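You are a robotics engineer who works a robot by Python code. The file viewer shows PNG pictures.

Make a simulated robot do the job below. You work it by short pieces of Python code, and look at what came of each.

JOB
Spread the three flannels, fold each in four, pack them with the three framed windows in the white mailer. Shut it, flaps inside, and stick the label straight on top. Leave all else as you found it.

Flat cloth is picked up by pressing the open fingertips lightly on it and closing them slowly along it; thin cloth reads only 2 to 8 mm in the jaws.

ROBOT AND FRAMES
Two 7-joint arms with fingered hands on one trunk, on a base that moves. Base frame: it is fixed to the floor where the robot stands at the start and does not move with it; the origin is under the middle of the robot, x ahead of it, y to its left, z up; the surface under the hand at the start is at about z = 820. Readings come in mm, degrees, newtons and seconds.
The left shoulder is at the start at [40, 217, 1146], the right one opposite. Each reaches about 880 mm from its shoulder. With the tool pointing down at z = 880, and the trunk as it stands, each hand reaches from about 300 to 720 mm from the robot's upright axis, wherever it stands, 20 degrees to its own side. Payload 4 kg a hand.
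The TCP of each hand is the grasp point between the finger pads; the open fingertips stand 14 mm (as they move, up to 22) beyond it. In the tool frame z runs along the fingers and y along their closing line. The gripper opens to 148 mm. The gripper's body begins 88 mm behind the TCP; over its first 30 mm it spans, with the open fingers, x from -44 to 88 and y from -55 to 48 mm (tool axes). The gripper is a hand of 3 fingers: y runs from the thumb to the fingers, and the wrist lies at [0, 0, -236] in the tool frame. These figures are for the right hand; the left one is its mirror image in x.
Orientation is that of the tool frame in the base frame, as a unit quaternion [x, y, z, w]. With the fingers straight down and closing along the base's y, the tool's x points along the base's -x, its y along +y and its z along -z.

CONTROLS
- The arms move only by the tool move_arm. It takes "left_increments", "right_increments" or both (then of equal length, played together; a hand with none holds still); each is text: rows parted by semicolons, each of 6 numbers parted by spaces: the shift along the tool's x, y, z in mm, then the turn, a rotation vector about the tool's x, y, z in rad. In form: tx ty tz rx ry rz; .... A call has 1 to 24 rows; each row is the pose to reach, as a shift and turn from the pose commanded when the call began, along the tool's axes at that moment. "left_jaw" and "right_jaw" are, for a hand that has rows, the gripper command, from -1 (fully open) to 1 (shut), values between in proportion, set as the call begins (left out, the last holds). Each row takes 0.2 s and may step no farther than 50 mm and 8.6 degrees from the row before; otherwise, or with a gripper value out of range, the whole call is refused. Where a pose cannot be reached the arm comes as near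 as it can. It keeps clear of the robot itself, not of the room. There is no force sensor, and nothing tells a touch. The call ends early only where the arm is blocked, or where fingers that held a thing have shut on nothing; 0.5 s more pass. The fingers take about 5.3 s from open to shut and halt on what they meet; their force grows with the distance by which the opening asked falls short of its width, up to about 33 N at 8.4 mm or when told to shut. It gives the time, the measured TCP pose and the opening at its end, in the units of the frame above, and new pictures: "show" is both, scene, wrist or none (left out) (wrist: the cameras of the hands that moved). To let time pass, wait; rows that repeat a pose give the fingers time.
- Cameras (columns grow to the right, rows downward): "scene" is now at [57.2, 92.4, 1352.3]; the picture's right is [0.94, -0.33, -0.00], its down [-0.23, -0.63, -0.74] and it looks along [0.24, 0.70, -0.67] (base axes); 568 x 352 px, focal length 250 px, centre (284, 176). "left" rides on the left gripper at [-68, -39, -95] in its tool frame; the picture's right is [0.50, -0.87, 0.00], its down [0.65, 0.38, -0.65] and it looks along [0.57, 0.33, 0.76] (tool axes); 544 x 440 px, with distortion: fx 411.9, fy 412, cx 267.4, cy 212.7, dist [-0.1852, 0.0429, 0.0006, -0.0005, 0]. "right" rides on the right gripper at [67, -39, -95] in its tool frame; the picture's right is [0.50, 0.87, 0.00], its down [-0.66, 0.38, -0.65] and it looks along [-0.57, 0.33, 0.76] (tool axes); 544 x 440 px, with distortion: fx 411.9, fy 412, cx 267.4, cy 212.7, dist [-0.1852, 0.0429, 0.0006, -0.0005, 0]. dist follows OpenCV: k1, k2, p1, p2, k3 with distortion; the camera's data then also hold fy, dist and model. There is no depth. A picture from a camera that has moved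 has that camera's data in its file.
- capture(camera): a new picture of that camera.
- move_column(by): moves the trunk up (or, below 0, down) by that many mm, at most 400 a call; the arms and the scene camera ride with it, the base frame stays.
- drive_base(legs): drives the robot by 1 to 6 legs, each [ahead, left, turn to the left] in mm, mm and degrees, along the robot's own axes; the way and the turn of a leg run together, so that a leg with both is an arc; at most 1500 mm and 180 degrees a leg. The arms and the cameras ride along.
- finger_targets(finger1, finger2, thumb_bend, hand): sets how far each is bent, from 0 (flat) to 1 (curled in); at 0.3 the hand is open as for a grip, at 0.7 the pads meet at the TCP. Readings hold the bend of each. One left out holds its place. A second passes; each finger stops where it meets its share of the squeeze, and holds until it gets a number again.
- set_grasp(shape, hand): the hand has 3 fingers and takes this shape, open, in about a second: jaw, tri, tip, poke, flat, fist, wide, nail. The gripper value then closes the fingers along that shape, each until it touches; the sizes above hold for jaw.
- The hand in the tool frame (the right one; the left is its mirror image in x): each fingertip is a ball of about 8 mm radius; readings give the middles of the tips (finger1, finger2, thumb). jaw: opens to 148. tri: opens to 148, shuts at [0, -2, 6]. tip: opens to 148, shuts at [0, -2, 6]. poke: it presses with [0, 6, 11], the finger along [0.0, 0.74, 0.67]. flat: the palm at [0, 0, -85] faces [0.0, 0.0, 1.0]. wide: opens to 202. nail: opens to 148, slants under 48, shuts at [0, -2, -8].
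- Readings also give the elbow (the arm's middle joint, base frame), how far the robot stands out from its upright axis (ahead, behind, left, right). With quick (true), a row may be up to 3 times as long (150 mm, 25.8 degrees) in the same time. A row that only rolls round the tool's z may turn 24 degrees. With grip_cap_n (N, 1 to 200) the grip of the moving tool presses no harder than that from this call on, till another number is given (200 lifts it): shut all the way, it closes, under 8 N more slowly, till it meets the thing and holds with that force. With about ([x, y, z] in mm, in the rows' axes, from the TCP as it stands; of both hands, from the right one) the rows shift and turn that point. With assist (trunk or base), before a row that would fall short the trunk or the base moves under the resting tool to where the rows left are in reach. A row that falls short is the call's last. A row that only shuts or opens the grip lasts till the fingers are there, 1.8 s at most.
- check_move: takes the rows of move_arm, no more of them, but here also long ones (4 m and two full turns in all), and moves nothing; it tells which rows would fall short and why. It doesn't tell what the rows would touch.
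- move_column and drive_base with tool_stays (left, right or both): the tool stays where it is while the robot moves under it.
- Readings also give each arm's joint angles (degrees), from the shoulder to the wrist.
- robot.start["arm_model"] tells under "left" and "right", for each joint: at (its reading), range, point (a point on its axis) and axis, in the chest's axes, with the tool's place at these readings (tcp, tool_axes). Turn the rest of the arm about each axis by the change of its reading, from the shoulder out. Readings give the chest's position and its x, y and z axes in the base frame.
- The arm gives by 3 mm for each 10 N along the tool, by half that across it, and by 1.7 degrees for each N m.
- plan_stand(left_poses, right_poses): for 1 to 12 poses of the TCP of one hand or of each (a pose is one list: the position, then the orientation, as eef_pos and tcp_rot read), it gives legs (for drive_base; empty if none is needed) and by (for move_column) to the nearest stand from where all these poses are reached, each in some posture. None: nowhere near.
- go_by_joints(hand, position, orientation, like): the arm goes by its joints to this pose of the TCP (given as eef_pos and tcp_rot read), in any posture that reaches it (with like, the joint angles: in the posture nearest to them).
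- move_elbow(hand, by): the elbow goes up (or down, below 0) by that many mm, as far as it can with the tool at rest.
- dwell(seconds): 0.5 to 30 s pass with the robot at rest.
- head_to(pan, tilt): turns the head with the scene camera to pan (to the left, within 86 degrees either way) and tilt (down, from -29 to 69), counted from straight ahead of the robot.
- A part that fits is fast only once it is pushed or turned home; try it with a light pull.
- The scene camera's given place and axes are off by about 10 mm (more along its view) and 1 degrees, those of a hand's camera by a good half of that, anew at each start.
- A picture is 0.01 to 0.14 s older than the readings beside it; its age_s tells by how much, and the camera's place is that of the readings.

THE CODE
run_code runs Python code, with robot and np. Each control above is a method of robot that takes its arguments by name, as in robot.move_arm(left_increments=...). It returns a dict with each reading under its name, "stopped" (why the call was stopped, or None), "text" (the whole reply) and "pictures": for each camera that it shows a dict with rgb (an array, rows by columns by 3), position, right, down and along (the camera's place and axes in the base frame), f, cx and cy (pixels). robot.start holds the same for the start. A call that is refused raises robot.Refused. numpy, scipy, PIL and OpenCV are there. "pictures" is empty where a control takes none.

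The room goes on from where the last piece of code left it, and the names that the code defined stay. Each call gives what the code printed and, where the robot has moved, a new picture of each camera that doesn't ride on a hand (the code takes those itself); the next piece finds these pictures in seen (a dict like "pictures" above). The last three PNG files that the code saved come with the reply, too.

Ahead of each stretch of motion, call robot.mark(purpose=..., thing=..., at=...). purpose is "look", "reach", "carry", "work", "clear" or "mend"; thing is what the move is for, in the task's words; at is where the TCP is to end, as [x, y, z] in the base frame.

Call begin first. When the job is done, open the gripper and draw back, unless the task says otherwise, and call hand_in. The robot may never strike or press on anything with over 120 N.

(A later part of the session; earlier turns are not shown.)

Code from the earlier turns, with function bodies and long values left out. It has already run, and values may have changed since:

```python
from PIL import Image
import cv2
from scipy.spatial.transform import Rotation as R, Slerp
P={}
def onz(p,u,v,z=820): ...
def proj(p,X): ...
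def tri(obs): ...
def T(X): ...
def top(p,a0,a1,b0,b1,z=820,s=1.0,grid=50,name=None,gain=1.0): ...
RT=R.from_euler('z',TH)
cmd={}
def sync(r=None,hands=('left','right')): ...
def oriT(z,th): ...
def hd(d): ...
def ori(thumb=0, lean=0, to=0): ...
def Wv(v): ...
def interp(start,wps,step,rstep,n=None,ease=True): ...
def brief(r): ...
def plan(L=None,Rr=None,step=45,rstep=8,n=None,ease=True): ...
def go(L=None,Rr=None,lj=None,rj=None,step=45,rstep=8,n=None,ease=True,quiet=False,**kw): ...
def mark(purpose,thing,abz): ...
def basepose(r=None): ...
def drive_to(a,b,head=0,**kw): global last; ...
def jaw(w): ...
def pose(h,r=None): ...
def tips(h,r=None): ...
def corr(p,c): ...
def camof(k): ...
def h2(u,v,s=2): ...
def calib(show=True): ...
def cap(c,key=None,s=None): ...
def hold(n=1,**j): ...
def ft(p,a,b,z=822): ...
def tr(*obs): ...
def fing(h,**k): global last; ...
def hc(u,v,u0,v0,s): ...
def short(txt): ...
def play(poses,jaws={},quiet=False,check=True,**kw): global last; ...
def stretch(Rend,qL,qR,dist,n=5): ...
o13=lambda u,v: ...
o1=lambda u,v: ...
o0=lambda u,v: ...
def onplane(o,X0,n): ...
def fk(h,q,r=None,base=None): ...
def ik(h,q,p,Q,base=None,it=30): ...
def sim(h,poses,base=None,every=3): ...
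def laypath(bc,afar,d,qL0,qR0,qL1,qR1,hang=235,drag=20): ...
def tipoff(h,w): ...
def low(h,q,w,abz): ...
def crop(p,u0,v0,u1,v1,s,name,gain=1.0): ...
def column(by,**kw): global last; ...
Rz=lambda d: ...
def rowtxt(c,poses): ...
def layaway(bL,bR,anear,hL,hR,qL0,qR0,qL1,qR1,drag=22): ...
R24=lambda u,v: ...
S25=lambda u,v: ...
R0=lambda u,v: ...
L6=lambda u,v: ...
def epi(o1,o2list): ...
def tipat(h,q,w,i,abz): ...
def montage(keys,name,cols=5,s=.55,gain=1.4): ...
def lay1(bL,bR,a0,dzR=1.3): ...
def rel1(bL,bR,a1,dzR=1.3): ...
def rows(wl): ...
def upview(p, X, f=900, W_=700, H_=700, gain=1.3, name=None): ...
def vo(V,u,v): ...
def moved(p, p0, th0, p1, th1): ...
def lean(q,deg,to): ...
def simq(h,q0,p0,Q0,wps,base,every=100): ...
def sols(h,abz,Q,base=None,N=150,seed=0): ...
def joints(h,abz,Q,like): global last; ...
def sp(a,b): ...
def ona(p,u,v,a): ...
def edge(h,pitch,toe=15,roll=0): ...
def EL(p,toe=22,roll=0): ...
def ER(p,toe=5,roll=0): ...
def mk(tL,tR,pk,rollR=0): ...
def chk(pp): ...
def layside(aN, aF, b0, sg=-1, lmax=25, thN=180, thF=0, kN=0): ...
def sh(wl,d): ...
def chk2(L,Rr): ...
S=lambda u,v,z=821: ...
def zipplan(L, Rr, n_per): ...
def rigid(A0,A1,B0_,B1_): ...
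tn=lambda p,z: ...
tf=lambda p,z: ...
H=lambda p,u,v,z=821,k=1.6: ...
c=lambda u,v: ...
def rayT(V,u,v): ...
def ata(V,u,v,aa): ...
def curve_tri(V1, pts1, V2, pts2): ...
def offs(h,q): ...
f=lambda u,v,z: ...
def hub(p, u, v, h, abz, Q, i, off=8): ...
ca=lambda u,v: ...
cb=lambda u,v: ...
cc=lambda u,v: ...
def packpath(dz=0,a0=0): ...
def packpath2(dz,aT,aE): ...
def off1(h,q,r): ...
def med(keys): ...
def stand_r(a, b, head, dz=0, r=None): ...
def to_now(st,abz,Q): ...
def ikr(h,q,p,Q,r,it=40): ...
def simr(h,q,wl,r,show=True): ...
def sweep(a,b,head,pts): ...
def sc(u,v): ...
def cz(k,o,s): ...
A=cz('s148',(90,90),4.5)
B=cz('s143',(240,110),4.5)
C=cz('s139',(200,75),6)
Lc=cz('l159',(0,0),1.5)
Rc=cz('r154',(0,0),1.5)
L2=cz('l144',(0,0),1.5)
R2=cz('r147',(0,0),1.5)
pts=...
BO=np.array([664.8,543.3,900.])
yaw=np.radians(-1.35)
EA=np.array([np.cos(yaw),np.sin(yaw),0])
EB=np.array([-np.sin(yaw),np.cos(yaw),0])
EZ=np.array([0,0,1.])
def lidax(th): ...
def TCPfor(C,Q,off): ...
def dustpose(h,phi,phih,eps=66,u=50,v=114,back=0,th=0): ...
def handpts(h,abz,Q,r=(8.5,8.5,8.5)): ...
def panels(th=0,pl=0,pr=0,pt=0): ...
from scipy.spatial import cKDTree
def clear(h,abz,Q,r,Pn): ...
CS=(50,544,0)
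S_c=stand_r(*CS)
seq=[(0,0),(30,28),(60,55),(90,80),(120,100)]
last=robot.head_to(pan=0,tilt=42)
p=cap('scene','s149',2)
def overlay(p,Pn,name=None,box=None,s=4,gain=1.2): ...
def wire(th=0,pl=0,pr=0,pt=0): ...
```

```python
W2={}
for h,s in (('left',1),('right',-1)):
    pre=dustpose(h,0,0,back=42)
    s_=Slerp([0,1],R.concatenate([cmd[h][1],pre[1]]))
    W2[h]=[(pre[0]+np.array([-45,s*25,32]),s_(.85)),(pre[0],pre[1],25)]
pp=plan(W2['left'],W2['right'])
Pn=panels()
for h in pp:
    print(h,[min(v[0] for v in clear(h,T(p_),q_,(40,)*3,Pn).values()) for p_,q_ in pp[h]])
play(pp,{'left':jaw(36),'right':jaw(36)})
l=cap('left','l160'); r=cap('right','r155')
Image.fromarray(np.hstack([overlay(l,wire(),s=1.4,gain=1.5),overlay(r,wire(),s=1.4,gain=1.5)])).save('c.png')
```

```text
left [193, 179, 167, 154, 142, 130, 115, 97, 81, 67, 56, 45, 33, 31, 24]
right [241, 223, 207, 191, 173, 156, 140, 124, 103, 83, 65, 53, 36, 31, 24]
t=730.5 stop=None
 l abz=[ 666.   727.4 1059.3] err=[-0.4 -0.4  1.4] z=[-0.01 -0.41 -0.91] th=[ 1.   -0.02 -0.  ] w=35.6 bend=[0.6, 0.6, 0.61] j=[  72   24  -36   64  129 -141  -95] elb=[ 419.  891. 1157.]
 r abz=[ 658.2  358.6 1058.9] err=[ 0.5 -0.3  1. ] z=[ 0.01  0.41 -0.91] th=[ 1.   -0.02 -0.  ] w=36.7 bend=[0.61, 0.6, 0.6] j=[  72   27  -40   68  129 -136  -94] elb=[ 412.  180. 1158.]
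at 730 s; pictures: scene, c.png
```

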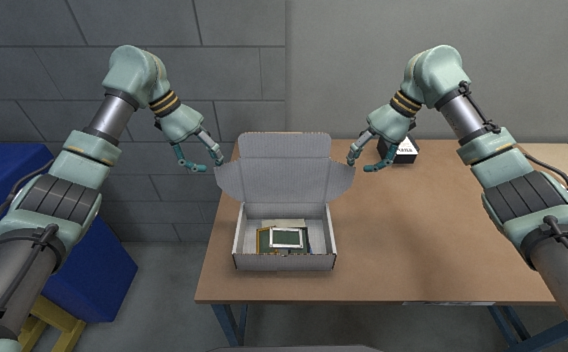

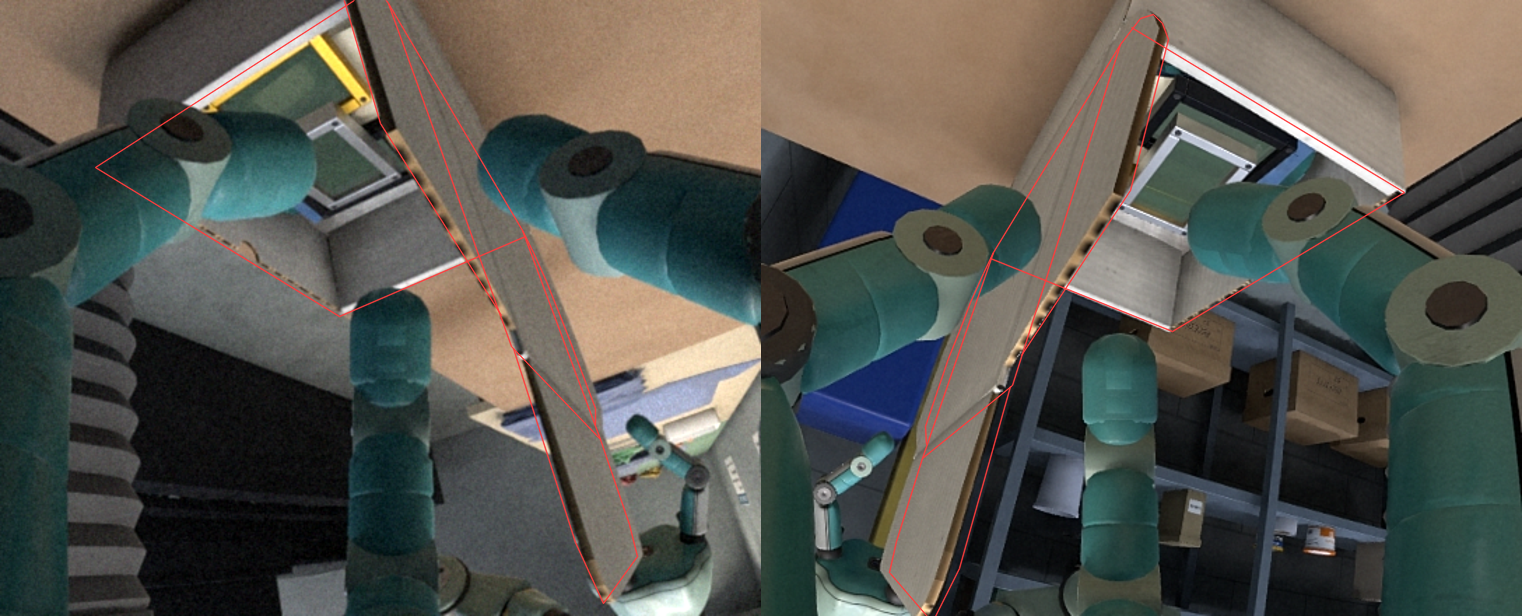

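```python
BO=BO+1.2*EA
go([dustpose('left',0,0)+(16,)],[dustpose('right',0,0)+(16,)])
hold(1,lj=1,rj=1,grip_cap_n=10)
print(last['left_fingertips'],last['right_fingertips'])
l=cap('left','l161'); r=cap('right','r156')
Image.fromarray(np.hstack([overlay(l,wire(),s=1.4,gain=1.5),overlay(r,wire(),s=1.4,gain=1.5)])).save('c.png')
```

```text
t=731.6 stop=None
 l abz=[ 667.   710.6 1020.9] err=[-0.2 -0.1  1.4] z=[-0.01 -0.41 -0.91] th=[ 1.   -0.02 -0.  ] w=35.6 bend=[0.6, 0.6, 0.61] j=[  67   21  -34   65  121 -138  -99] elb=[ 416.  877. 1129.]
 r abz=[ 659.8  376.1 1020.3] err=[0.4 0.2 0.8] z=[ 0.01  0.41 -0.91] th=[ 1.   -0.02 -0.  ] w=36.7 bend=[0.61, 0.6, 0.6] j=[  67   24  -38   69  122 -132  -97] elb=[ 409.  193. 1130.]
t=734.9 stop=None
 l abz=[ 667.   710.4 1020.7] err=[-0.2 -0.3  1.2] z=[-0.01 -0.4  -0.91] th=[ 1.   -0.02 -0.  ] w=1.8 bend=[0.7, 0.7, 0.69] j=[  67   21  -34   65  121 -138  -99] elb=[ 416.  878. 1128.]
 r abz=[ 659.6  376.  1020.1] err=[0.2 0.  0.6] z=[ 0.01  0.41 -0.91] th=[ 1.   -0.02 -0.  ] w=4.4 bend=[0.71, 0.7, 0.69] j=[  67   24  -38   69  122 -132  -97] elb=[ 409.  193. 1130.]
[[-5.5, 5.8, 5.3], [5.9, 5.2, 6.0], [0.7, -8.7, 6.3]] [[6.4, 4.0, 4.5], [-6.2, 4.6, 4.2], [0.1, -10.0, 5.9]]
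at 735 s; pictures: scene, c.png
```

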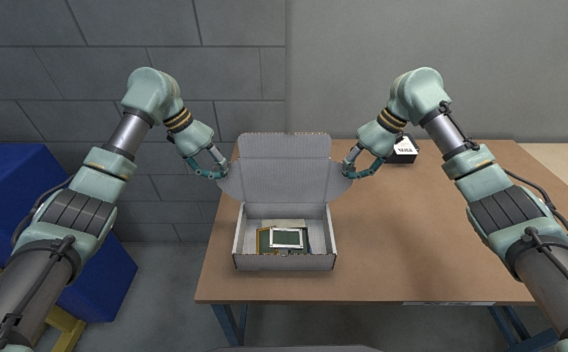

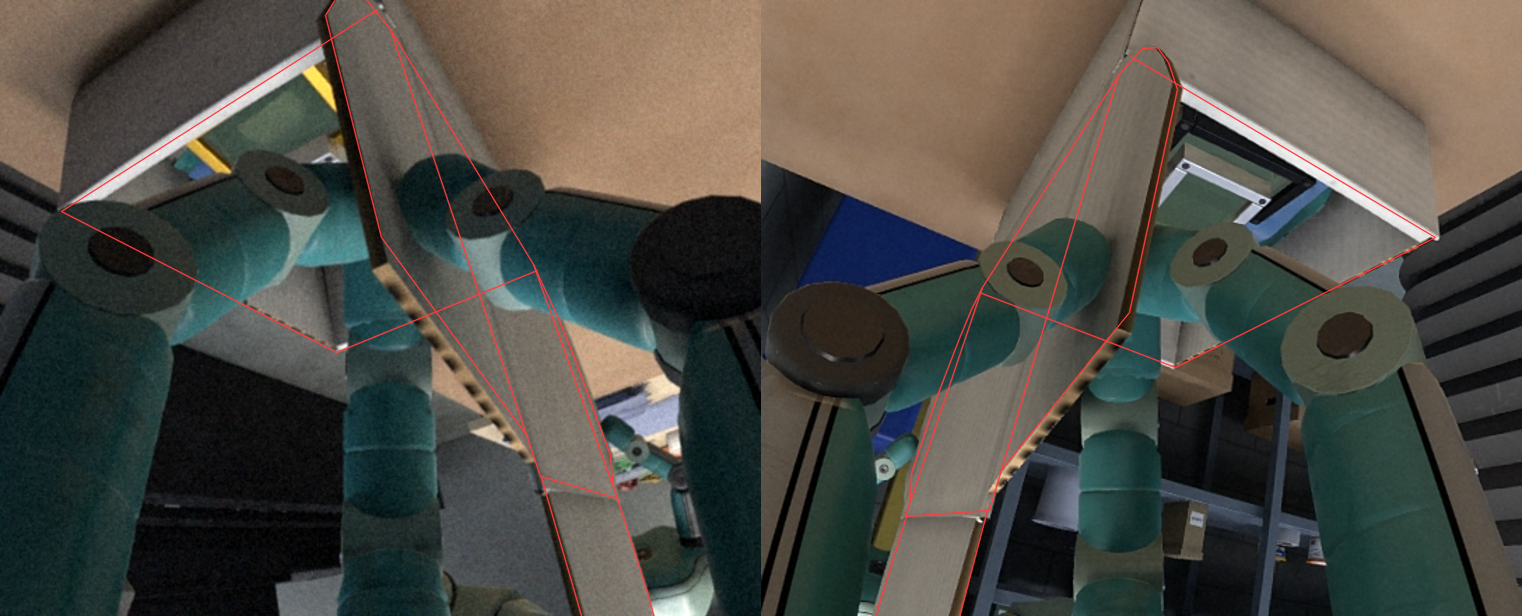

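```python
mark('work','white mailer side flaps',(620,544,1019))
ph=lambda f:np.interp(f,[0,10,60,90,122],[0,13,58,81,100])
def dustrun(fs): 
    return {h:[(Wv(p_),q_) for p_,q_ in [dustpose(h,f,ph(f)) for f in fs]] for h in ('left','right')}
play(dustrun([2,7,13,20,27,34,41,48,55,60]))
l=cap('left','l162'); r=cap('right','r157'); p=cap('scene','s150')
Image.fromarray(np.hstack([overlay(l,wire(0,60,60),s=1.4,gain=1.5),overlay(r,wire(0,60,60),s=1.4,gain=1.5)])).save('c.png')
overlay(p,wire(0,60,60),'d.png',(190,100,380,280),5);
```

```text
t=737.4 stop=None
 l abz=[ 621.7  684.6 1020.8] err=[-0.8  1.3  1.3] z=[ 0.34 -0.22 -0.91] th=[0.55 0.84 0.  ] w=1.6 bend=[0.71, 0.71, 0.69] j=[  60   30  -44  104  102 -125  -26] elb=[ 382.  924. 1098.]
 r abz=[ 615.5  404.2 1021. ] err=[-0.4 -1.2  1.5] z=[ 0.35  0.21 -0.91] th=[ 0.51 -0.86 -0.  ] w=4.7 bend=[0.71, 0.71, 0.68] j=[  63   32  -50  106  101 -120  -22] elb=[ 381.  151. 1115.]
at 737 s; pictures: scene, c.png, d.png
```

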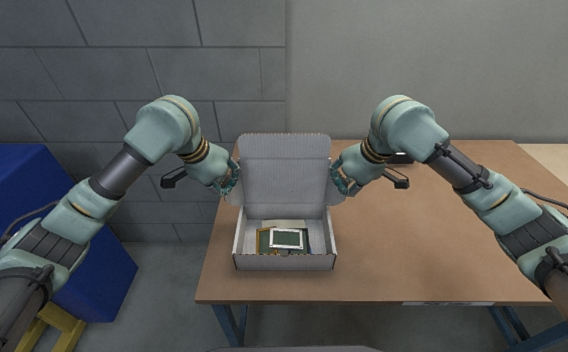

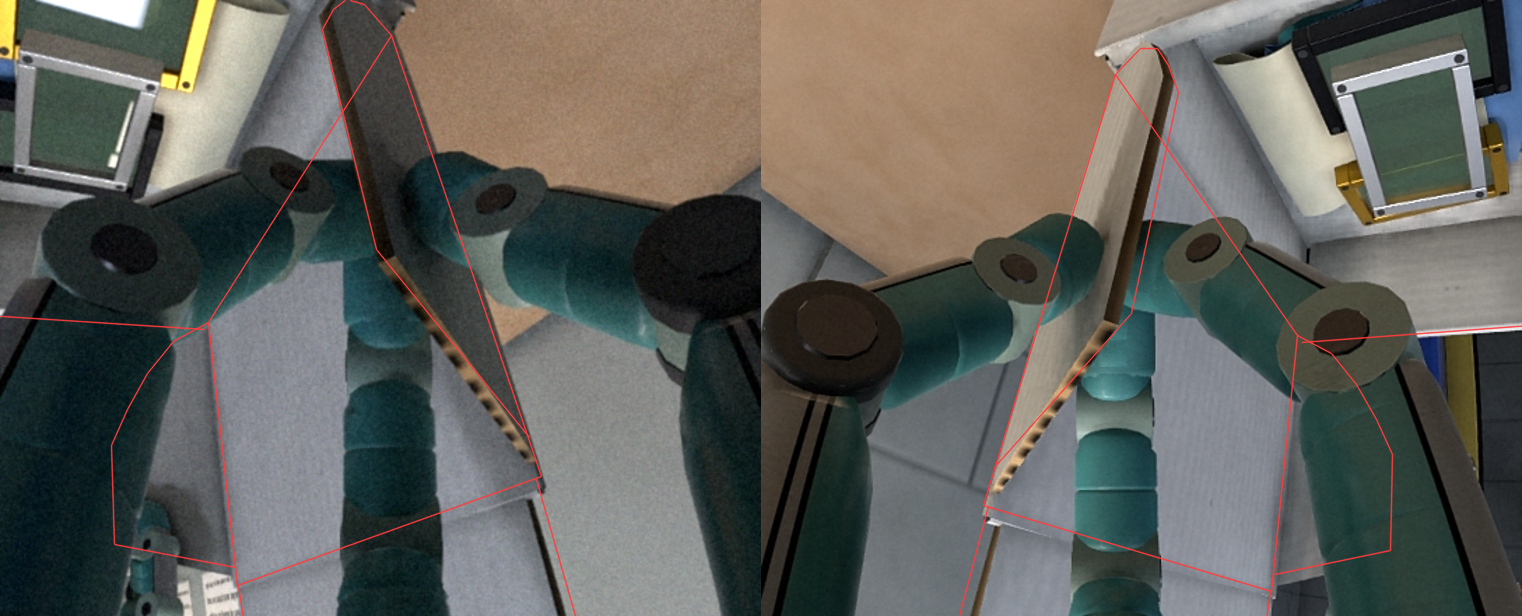

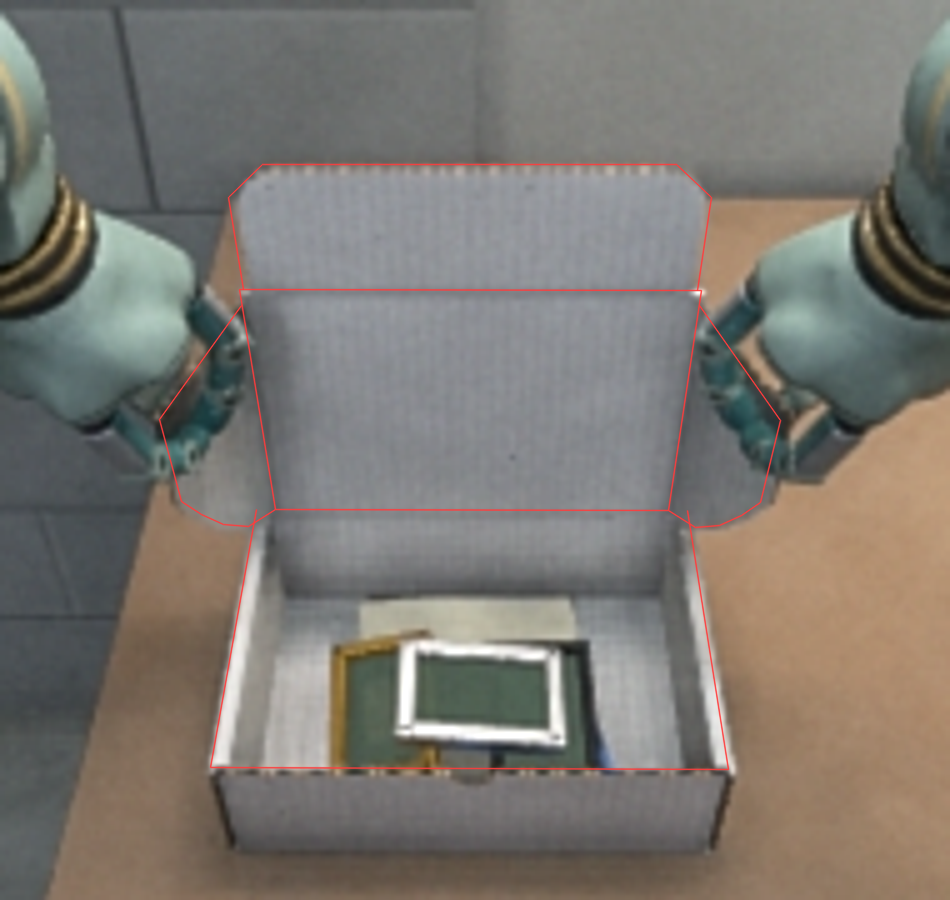

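```python
play(dustrun([64,71,78,85,92,99,106,113,119,122]))
l=cap('left','l163'); r=cap('right','r158'); p=cap('scene','s151')
Image.fromarray(np.hstack([overlay(l,wire(0,122,122),s=1.4,gain=1.5),overlay(r,wire(0,122,122),s=1.4,gain=1.5)])).save('c.png')
overlay(p,wire(0,122,122),'d.png',(190,100,380,280),5);
```

```text
t=739.9 stop=None
 l abz=[ 623.3  631.5 1020.8] err=[-0.4  1.8  1.3] z=[ 0.41  0.06 -0.91] th=[-0.16  0.99 -0.  ] w=2.1 bend=[0.71, 0.71, 0.69] j=[  73   21  -66  102  102 -134   36] elb=[ 427.  864. 1151.]
 r abz=[ 618.9  458.3 1020.6] err=[-0.7 -0.7  1.1] z=[ 0.4  -0.08 -0.91] th=[-0.2  -0.98 -0.  ] w=3.9 bend=[0.71, 0.7, 0.68] j=[  76   21  -71  102  102 -131   40] elb=[ 429.  223. 1166.]
at 740 s; pictures: scene, c.png, d.png
```

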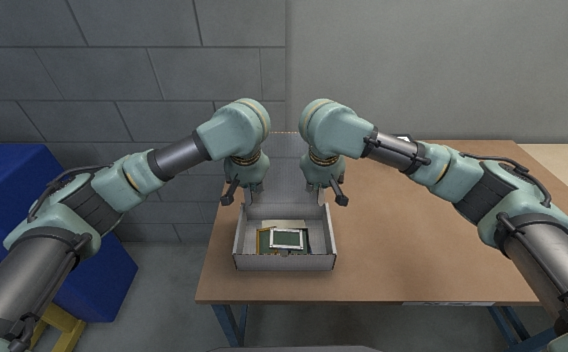

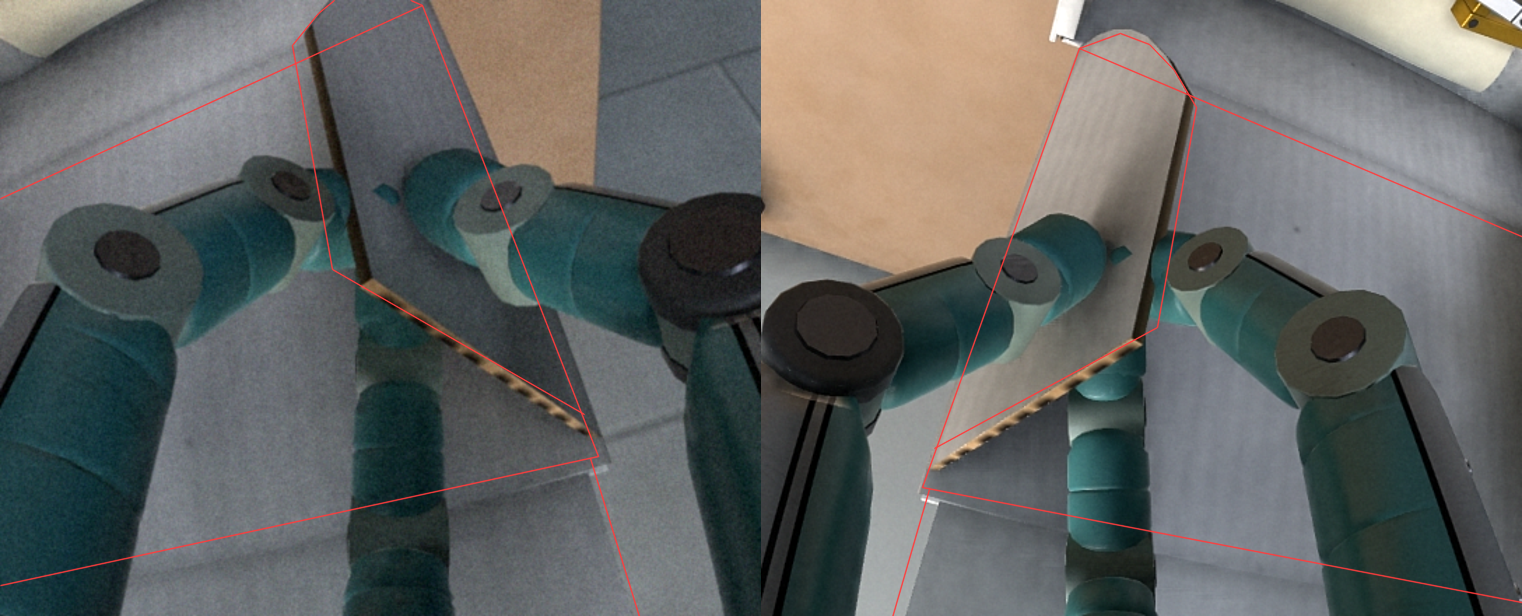

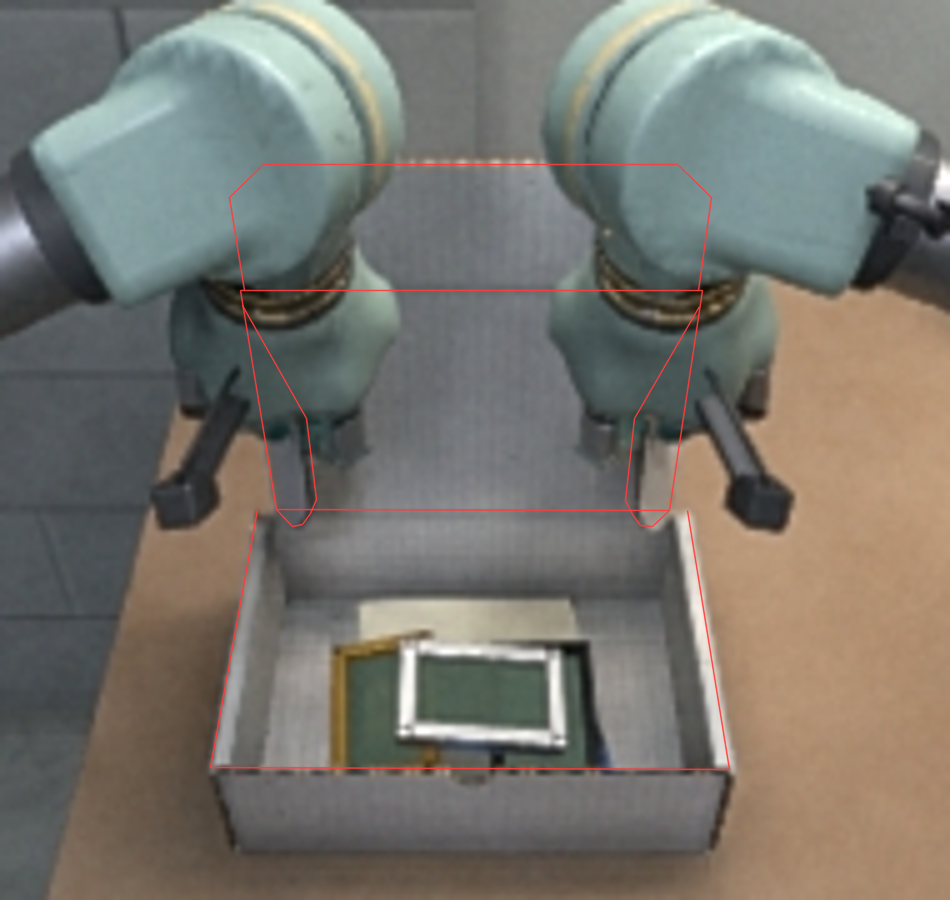

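```python
mark('clear','white mailer side flaps',(600,544,1075))
fing('left',thumb_bend=.5,finger1=.69,finger2=.69); fing('right',thumb_bend=.5,finger1=.69,finger2=.69)
l=cap('left','l164'); r=cap('right','r159'); p=cap('scene','s152')
Image.fromarray(np.hstack([overlay(l,wire(0,90,90),s=1.4,gain=1.5),overlay(r,wire(0,90,90),s=1.4,gain=1.5)])).save('c.png')
overlay(p,wire(0,90,90),'d.png',(190,100,380,280),5);
```

```text
t=741.3 stop=None
 l abz=[ 623.2  629.1 1020.7] err=[-0.5 -0.6  1.2] z=[ 0.4   0.06 -0.91] th=[-0.15  0.99  0.  ] w=24.2 bend=[0.7, 0.69, 0.55] j=[  73   21  -66  102  102 -134   36] elb=[ 427.  863. 1151.]
 r abz=[ 619.6  457.4 1020.8] err=[-0.  -1.5  1.3] z=[ 0.4  -0.08 -0.91] th=[-0.2  -0.98 -0.01] w=3.9 bend=[0.71, 0.7, 0.68] j=[  76   21  -70  102  102 -131   40] elb=[ 429.  222. 1166.]
[[-6.9, 6.1, 4.8], [7.8, 5.1, 6.2], [-0.6, -33.1, 4.7]]
t=743.6 stop=None
 l abz=[ 623.   629.8 1020.7] err=[-0.7  0.   1.2] z=[ 0.4   0.06 -0.91] th=[-0.15  0.99  0.  ] w=35.1 bend=[0.7, 0.69, 0.49] j=[  73   21  -66  102  102 -134   36] elb=[ 427.  863. 1150.]
 r abz=[ 619.8  458.6 1020.7] err=[ 0.1 -0.3  1.2] z=[ 0.4  -0.08 -0.91] th=[-0.19 -0.98 -0.  ] w=36.7 bend=[0.7, 0.69, 0.49] j=[  76   21  -70  102  102 -131   39] elb=[ 429.  223. 1165.]
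[[5.5, 5.3, 4.5], [-9.9, 3.1, 5.3], [-0.5, -45.8, 6.0]]
at 744 s; pictures: scene, c.png, d.png
```

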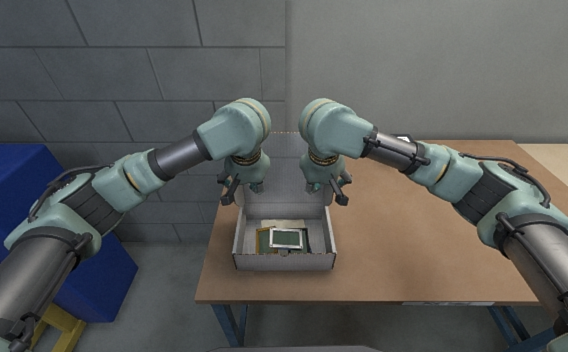

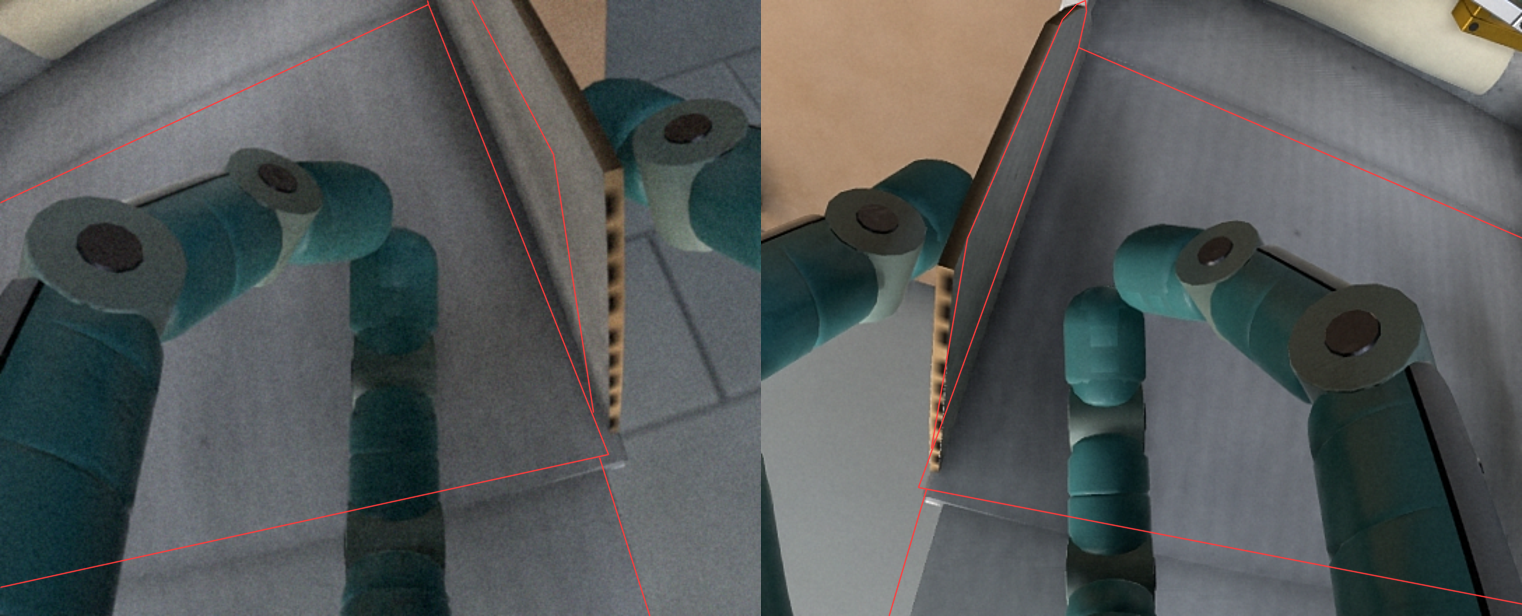

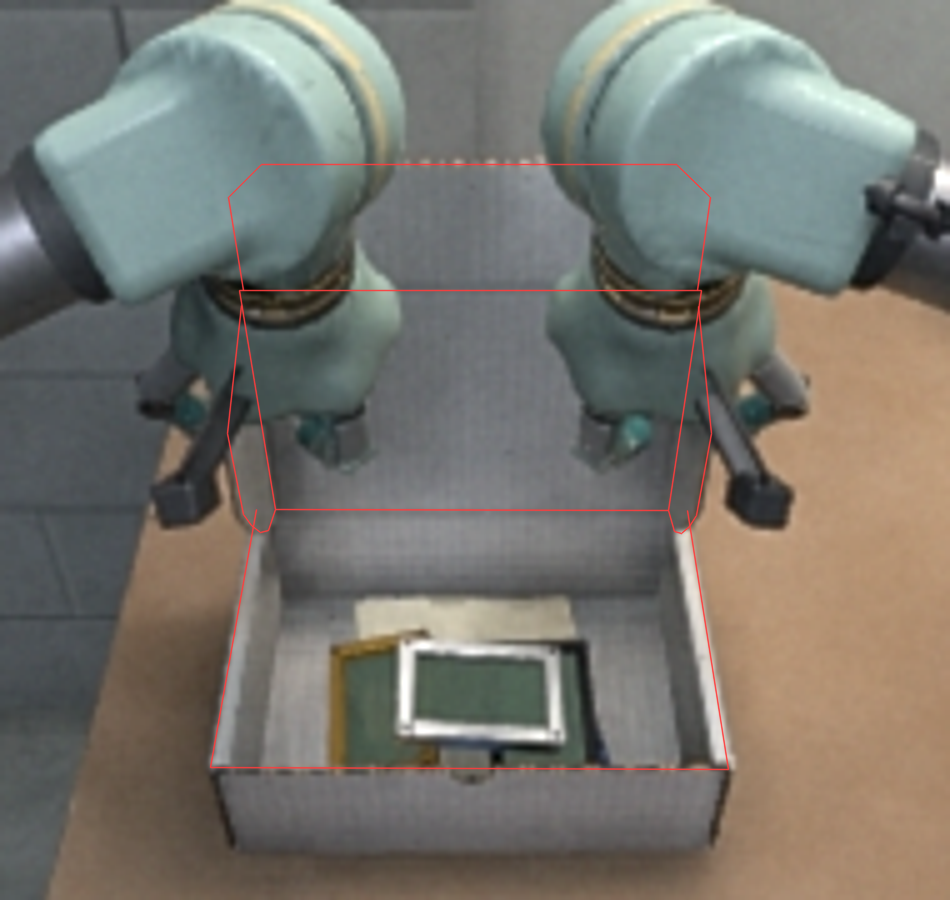

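```python
def lidrun(ths):
    out={}
    for h in ('left','right'):
        out[h]=[dustpose(h,97,92,eps=np.interp(t,[0,15,50],[66,66,75]),th=t) for t in ths]
    return out
ths=[0,15,30,40,50]; rr_=lidrun(ths)
for i,t in enumerate(ths): print(t,rr_['left'][i][0].round(),clear('left',*rr_['left'][i],(10,)*3,panels(t,97,97,0)))
for h in rr_: simr(h,last[h+'_joint angles'],rr_[h],last)
print(chk2(rr_['left'],rr_['right']))
```

```text
0 [ 617.  651. 1019.] {'lid': (21, 25), 'tuck': (20, 25), 'dustL': (-3, 0), 'dustR': (180, 10), 'front': (138, 5), 'sides': (102, 0)}
15 [ 587.  651. 1002.] {'lid': (21, 25), 'tuck': (20, 25), 'dustL': (-3, 0), 'dustR': (180, 10), 'front': (101, 7), 'sides': (84, 0)}
30 [564. 652. 978.] {'lid': (17, 25), 'tuck': (17, 25), 'dustL': (-3, 0), 'dustR': (180, 10), 'front': (63, 10), 'sides': (59, 5)}
40 [552. 652. 959.] {'lid': (15, 25), 'tuck': (14, 25), 'dustL': (-3, 0), 'dustR': (180, 10), 'front': (36, 10), 'sides': (40, 5)}
50 [544. 652. 938.] {'lid': (12, 25), 'tuck': (12, 25), 'dustL': (-3, 0), 'dustR': (180, 10), 'front': (10, 8), 'sides': (22, 5)}
l [ 617.  651. 1019.] q [  69   25  -61  105  100 -132   23] e0 sh [  89.  758. 1242.] elb [ 414.  887. 1133.] wr [ 521.  650. 1235.]
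l [ 587.  651. 1002.] q [  60   28  -63  122   80 -131   30] e0 sh [  89.  758. 1242.] elb [ 385.  907. 1087.] wr [ 439.  651. 1185.]
l [564. 652. 978.] q [  51   30  -68  131   58 -128   30] e0 sh [  89.  758. 1242.] elb [ 352.  917. 1043.] wr [ 383.  653. 1129.]
l [552. 652. 959.] q [  46   32  -74  132   39 -122   29] e0 sh [  89.  758. 1242.] elb [ 330.  926. 1023.] wr [ 353.  654. 1085.]
l [544. 652. 938.] q [  43   33  -82  131   21 -116   31] e0 sh [  89.  758. 1242.] elb [ 312.  933. 1010.] wr [ 330.  655. 1038.]
r [ 612.  438. 1019.] q [  72   25  -66  105  101 -129   28] e0 sh [  88.  325. 1241.] elb [ 418.  197. 1148.] wr [ 516.  444. 1235.]
r [ 582.  439. 1002.] q [  65   28  -71  122   82 -131   38] e0 sh [  88.  325. 1241.] elb [ 397.  180. 1109.] wr [ 434.  446. 1185.]
r [559. 440. 978.] q [  57   29  -76  130   63 -133   42] e0 sh [  88.  325. 1241.] elb [ 373.  174. 1066.] wr [ 378.  447. 1129.]
r [547. 440. 959.] q [  53   29  -83  132   46 -131   43] e0 sh [  88.  325. 1241.] elb [ 355.  171. 1042.] wr [ 348.  447. 1085.]
r [539. 440. 938.] q [  50   30  -91  130   29 -127   45] e0 sh [  88.  325. 1241.] elb [ 341.  168. 1027.] wr [ 325.  447. 1037.]
['every row is in reach']
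at 746 s; pictures: scene
```

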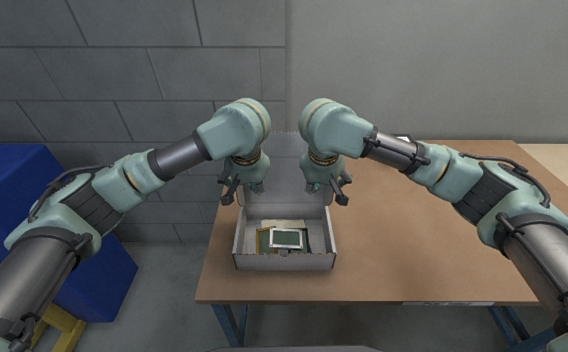

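```python
mark('work','white mailer side flaps',(542,546,938))
fs=[122,121,119,116,113,110,107,104,101,99,97,97]
play({h:[(Wv(p_),q_) for p_,q_ in [dustpose(h,f,np.interp(f,[97,122],[92,100])) for f in fs]] for h in ('left','right')},{'left':1,'right':1},grip_cap_n=10)
print(last['left_fingertips'],last['right_fingertips'])
l=cap('left','l165'); r=cap('right','r160'); p=cap('scene','s153')
Image.fromarray(np.hstack([overlay(l,wire(0,97,97),s=1.4,gain=1.5),overlay(r,wire(0,97,97),s=1.4,gain=1.5)])).save('c.png')
```

```text
t=749.6 stop=None
 l abz=[ 615.7  650.6 1020.5] err=[-0.8 -0.   1. ] z=[ 0.4   0.   -0.91] th=[-0.01  1.   -0.  ] w=25.2 bend=[0.73, 0.73, 0.56] j=[  70   25  -62  106  101 -132   25] elb=[ 414.  890. 1139.]
 r abz=[ 611.6  438.5 1019.9] err=[0.1 0.1 0.4] z=[ 0.4  -0.02 -0.91] th=[-0.06 -1.   -0.  ] w=19.0 bend=[0.73, 0.72, 0.58] j=[  73   26  -67  106  101 -129   28] elb=[ 416.  194. 1154.]
[[-5.0, -5.8, 1.9], [6.3, -7.5, 1.9], [0.1, -28.0, 4.0]] [[5.2, -6.4, 3.5], [-5.9, -5.7, 2.8], [0.4, -24.8, 2.8]]
at 750 s; pictures: scene, c.png
```

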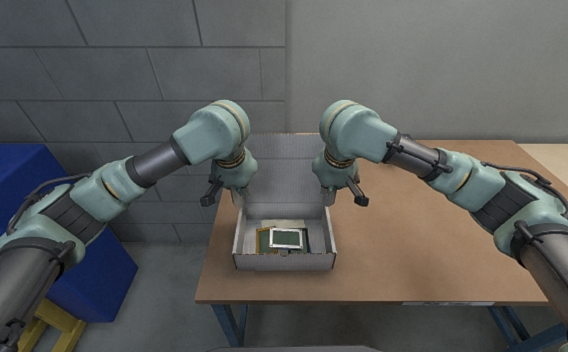

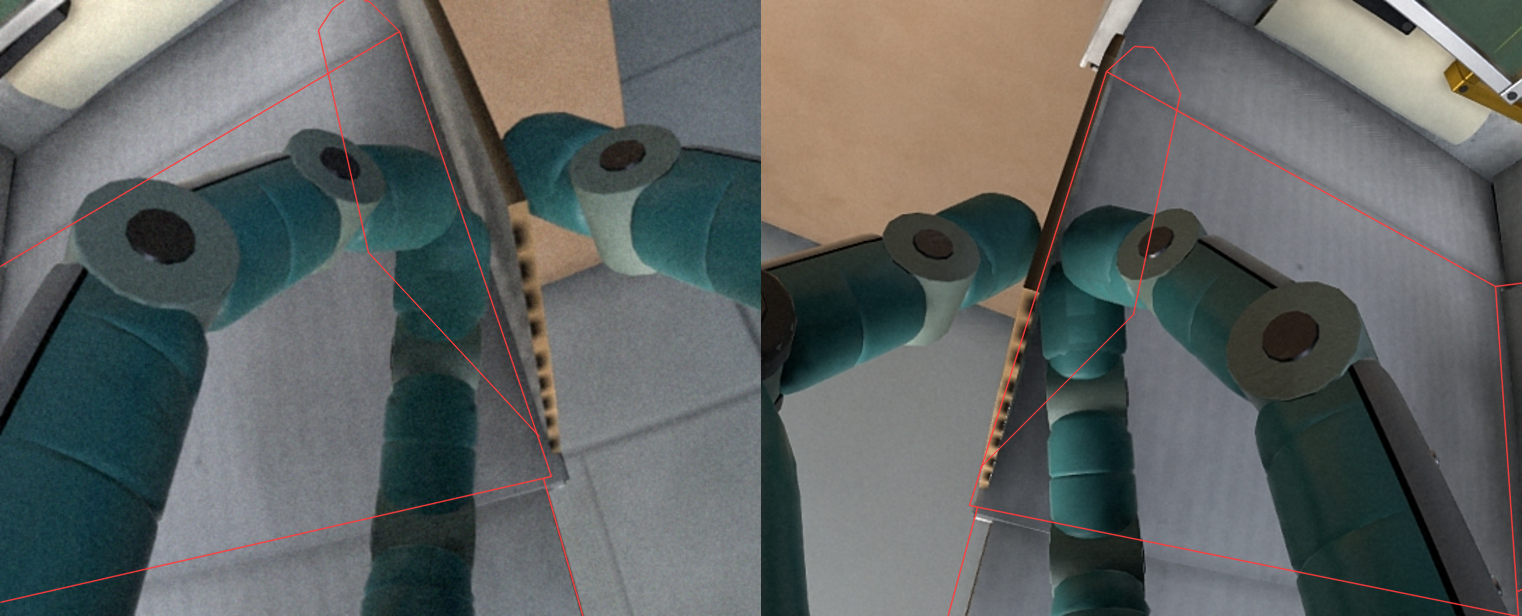

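```python
r_=robot.capture(camera='left')
print(r_['time'],r_['left_fingertips'],r_['right_fingertips'],r_['left_bend'],r_['right_bend'],r_['left_gripper_width'],r_['right_gripper_width'],r_['left_shape'])
print(last['text'])
l=cap('left','l166'); r=cap('right','r161')
Image.fromarray(np.hstack([overlay(l,wire(0,82,82),s=1.4,gain=1.5),overlay(r,wire(0,82,82),s=1.4,gain=1.5)])).save('c.png')
```

```text
Traceback (most recent call last):
  File "code307", line 2, in <module>
    print(r_['time'],r_['left_fingertips'],r_['right_fingertips'],r_['left_bend'],r_['right_bend'],r_['left_gripper_width'],r_['right_gripper_width'],r_['left_shape'])
          ~~^^^^^^^^
KeyError: 'time'
at 752 s; pictures: none, as the robot has not moved
```

```python
print(r_.keys()); print(last['text'])
l=cap('left','l166'); r=cap('right','r161')
Image.fromarray(np.hstack([overlay(l,wire(0,82,82),s=1.4,gain=1.5),overlay(r,wire(0,82,82),s=1.4,gain=1.5)])).save('c.png')
```

```text
dict_keys(['stopped', 'text', 'taken', 'pictures'])
time: 749.6
left_eef_pos: [294.9, 845.8, 1020.5]
left_tcp_rot: [0.956, 0.211, 0.202, -0.044]
left_gripper_width: 25.2
left_shape: jaw
left_bend: [0.73, 0.73, 0.56]
left_fingertips: [[-5.0, -5.8, 1.9], [6.3, -7.5, 1.9], [0.1, -28.0, 4.0]]
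left_joint angles: [70.3, 25.1, -62.3, 105.8, 101.1, -131.6, 25.0]
left_elbow: [13.0, 982.0, 1139.0]
right_eef_pos: [378.1, 650.7, 1019.9]
right_tcp_rot: [-0.178, 0.962, 0.038, 0.203]
right_gripper_width: 19.0
right_shape: jaw
right_bend: [0.73, 0.72, 0.58]
right_fingertips: [[5.2, -6.4, 3.5], [-5.9, -5.7, 2.8], [0.4, -24.8, 2.8]]
right_joint angles: [73.2, 25.5, -66.8, 106.2, 101.2, -128.9, 28.4]
right_elbow: [300.0, 348.0, 1154.0]
left joints allow a turn about the tool's z of: [200.0, -150.0]
right joints allow a turn about the tool's z of: [140.0, -210.0]
trunk travel left (down, up): [-411.0, 95.0]
robot x, y, heading: [-177.8, 515.0, 24.3]
stands out: [600.0, 280.0, 420.0, 420.0]
chest position: [-174.8, 518.1, 1240.6]
chest axes: [[0.9131, 0.4078, -0.005], [-0.4078, 0.9131, -0.0001], [0.0046, 0.0021, 1.0]]
head pan, tilt: [0.0, 42.0]
at 754 s; pictures: c.png
```

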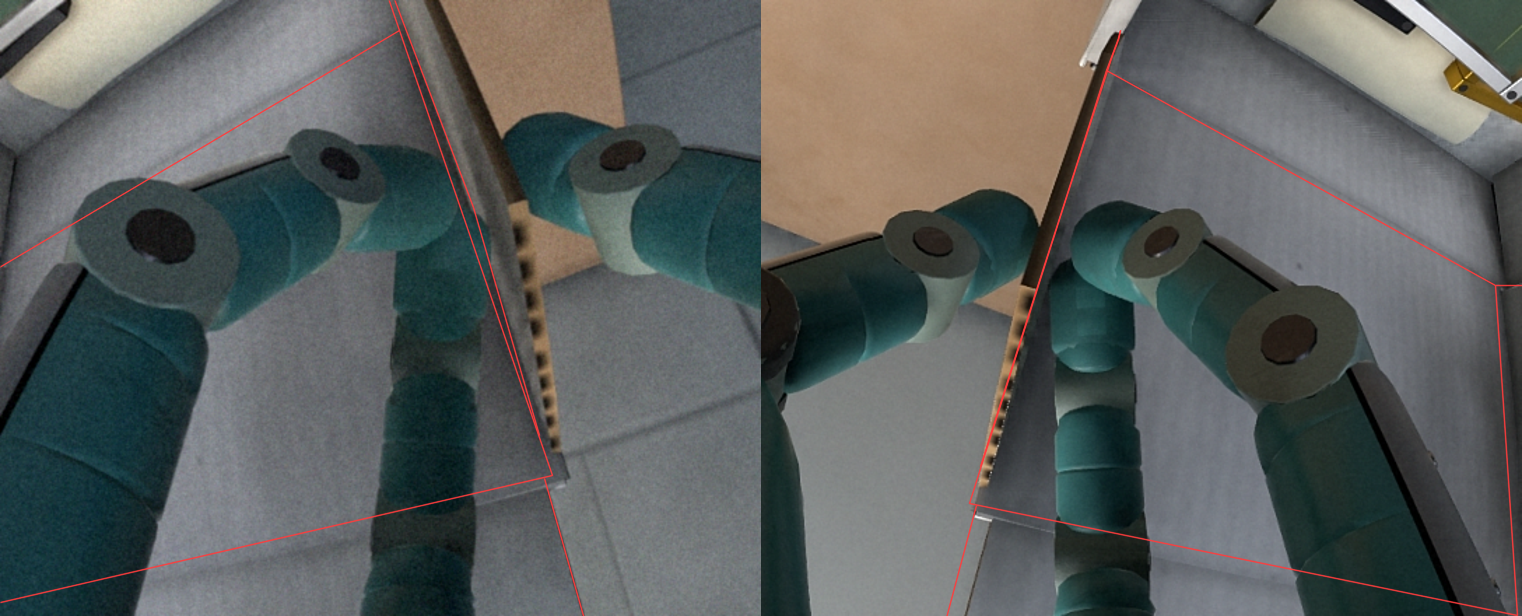

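```python
fing('left',thumb_bend=.72); fing('right',thumb_bend=.72)
print(last['left_fingertips'],last['right_fingertips'])
l=cap('left','l167'); r=cap('right','r162')
Image.fromarray(np.hstack([overlay(l,wire(0,90,90),s=1.4,gain=1.5),overlay(r,wire(0,90,90),s=1.4,gain=1.5)])).save('c.png')
```

```text
t=757.8 stop=None
 l abz=[ 615.7  650.5 1020.7] err=[-0.9 -0.1  1.2] z=[ 0.4   0.   -0.91] th=[-0.01  1.   -0.  ] w=7.0 bend=[0.72, 0.72, 0.6] j=[  70   25  -62  106  101 -132   25] elb=[ 414.  890. 1140.]
 r abz=[ 611.9  438.5 1020.4] err=[0.4 0.1 0.9] z=[ 0.4  -0.02 -0.91] th=[-0.06 -1.   -0.  ] w=14.8 bend=[0.71, 0.71, 0.58] j=[  73   26  -67  106  101 -129   28] elb=[ 416.  194. 1154.]
[[-4.9, -6.6, 5.3], [5.8, -6.5, 5.3], [-0.4, -27.3, 5.4]]
t=758.8 stop=None
 l abz=[ 615.6  650.3 1020.7] err=[-1.  -0.3  1.2] z=[ 0.4   0.   -0.91] th=[-0.01  1.   -0.  ] w=7.0 bend=[0.72, 0.72, 0.6] j=[  70   25  -62  106  101 -132   25] elb=[ 414.  890. 1140.]
 r abz=[ 611.8  438.3 1020.5] err=[ 0.3 -0.1  1. ] z=[ 0.4  -0.02 -0.91] th=[-0.06 -1.   -0.  ] w=4.4 bend=[0.71, 0.71, 0.62] j=[  73   26  -67  106  101 -129   28] elb=[ 416.  194. 1154.]
[[4.7, -5.3, 6.9], [-5.1, -3.0, 7.0], [-0.5, -24.8, 5.2]]
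[[-5.4, -6.6, 6.1], [6.5, -7.1, 6.8], [-0.4, -27.3, 5.4]] [[4.7, -5.3, 6.9], [-5.1, -3.0, 7.0], [-0.5, -24.8, 5.2]]
at 759 s; pictures: scene, c.png
```

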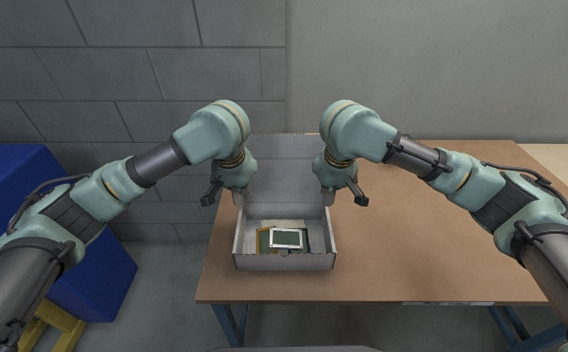

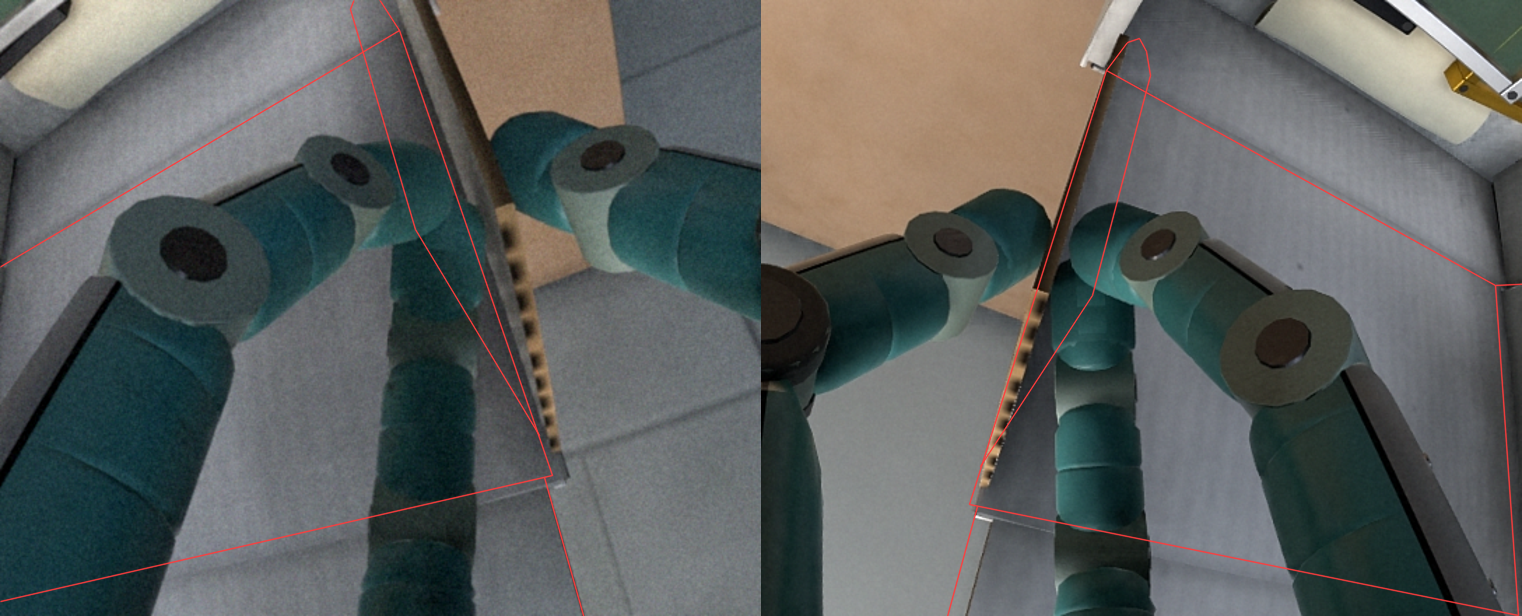

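```python
YO={'left':-18.8,'right':-16.3}
def dustpose2(h,phi,phih,eps=66,th=0,u=50,v=114,back=0):
    p_,Q=dustpose(h,phi,phih,eps,u,v,back,th); return (TCPfor(p_,Q,[0,YO[h]+2.7,0]),Q)
def run2(seq): return {h:[(Wv(p_),q_) for p_,q_ in [dustpose2(h,f,92,np.interp(t,[0,15,50],[66,66,75]),t) for f,t in seq]] for h in ('left','right')}
play(run2([(82,0),(88,0),(93,1),(96,3),(96,7),(96,11),(96,15),(96,19),(96,22)]))
print(last['left_fingertips'],last['right_fingertips'])
l=cap('left','l168'); r=cap('right','r163'); p=cap('scene','s154')
w_=wire(22,96,96)
Image.fromarray(np.hstack([overlay(l,w_,s=1.4,gain=1.5),overlay(r,w_,s=1.4,gain=1.5)])).save('c.png')
overlay(p,w_,'d.png',(190,100,380,280),5);
```

```text
t=761.1 stop=None
 l abz=[574.8 636.  993. ] err=[-1.  -0.4  1.4] z=[ 0.7  -0.   -0.72] th=[-0.01  1.   -0.01] w=6.5 bend=[0.72, 0.72, 0.6] j=[  58   27  -68  127   73 -133   36] elb=[ 381.  900. 1073.]
 r abz=[571.5 452.4 992.9] err=[0.1 0.3 1.3] z=[ 0.7  -0.03 -0.72] th=[-0.05 -1.   -0.01] w=3.6 bend=[0.71, 0.71, 0.63] j=[  63   27  -74  127   76 -134   44] elb=[ 393.  189. 1096.]
[[-5.4, -6.6, 6.1], [6.5, -7.1, 6.8], [-0.4, -27.3, 5.4]] [[4.7, -5.3, 6.9], [-5.1, -3.0, 7.0], [0.2, -23.4, 5.3]]
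at 761 s; pictures: scene, c.png, d.png
```

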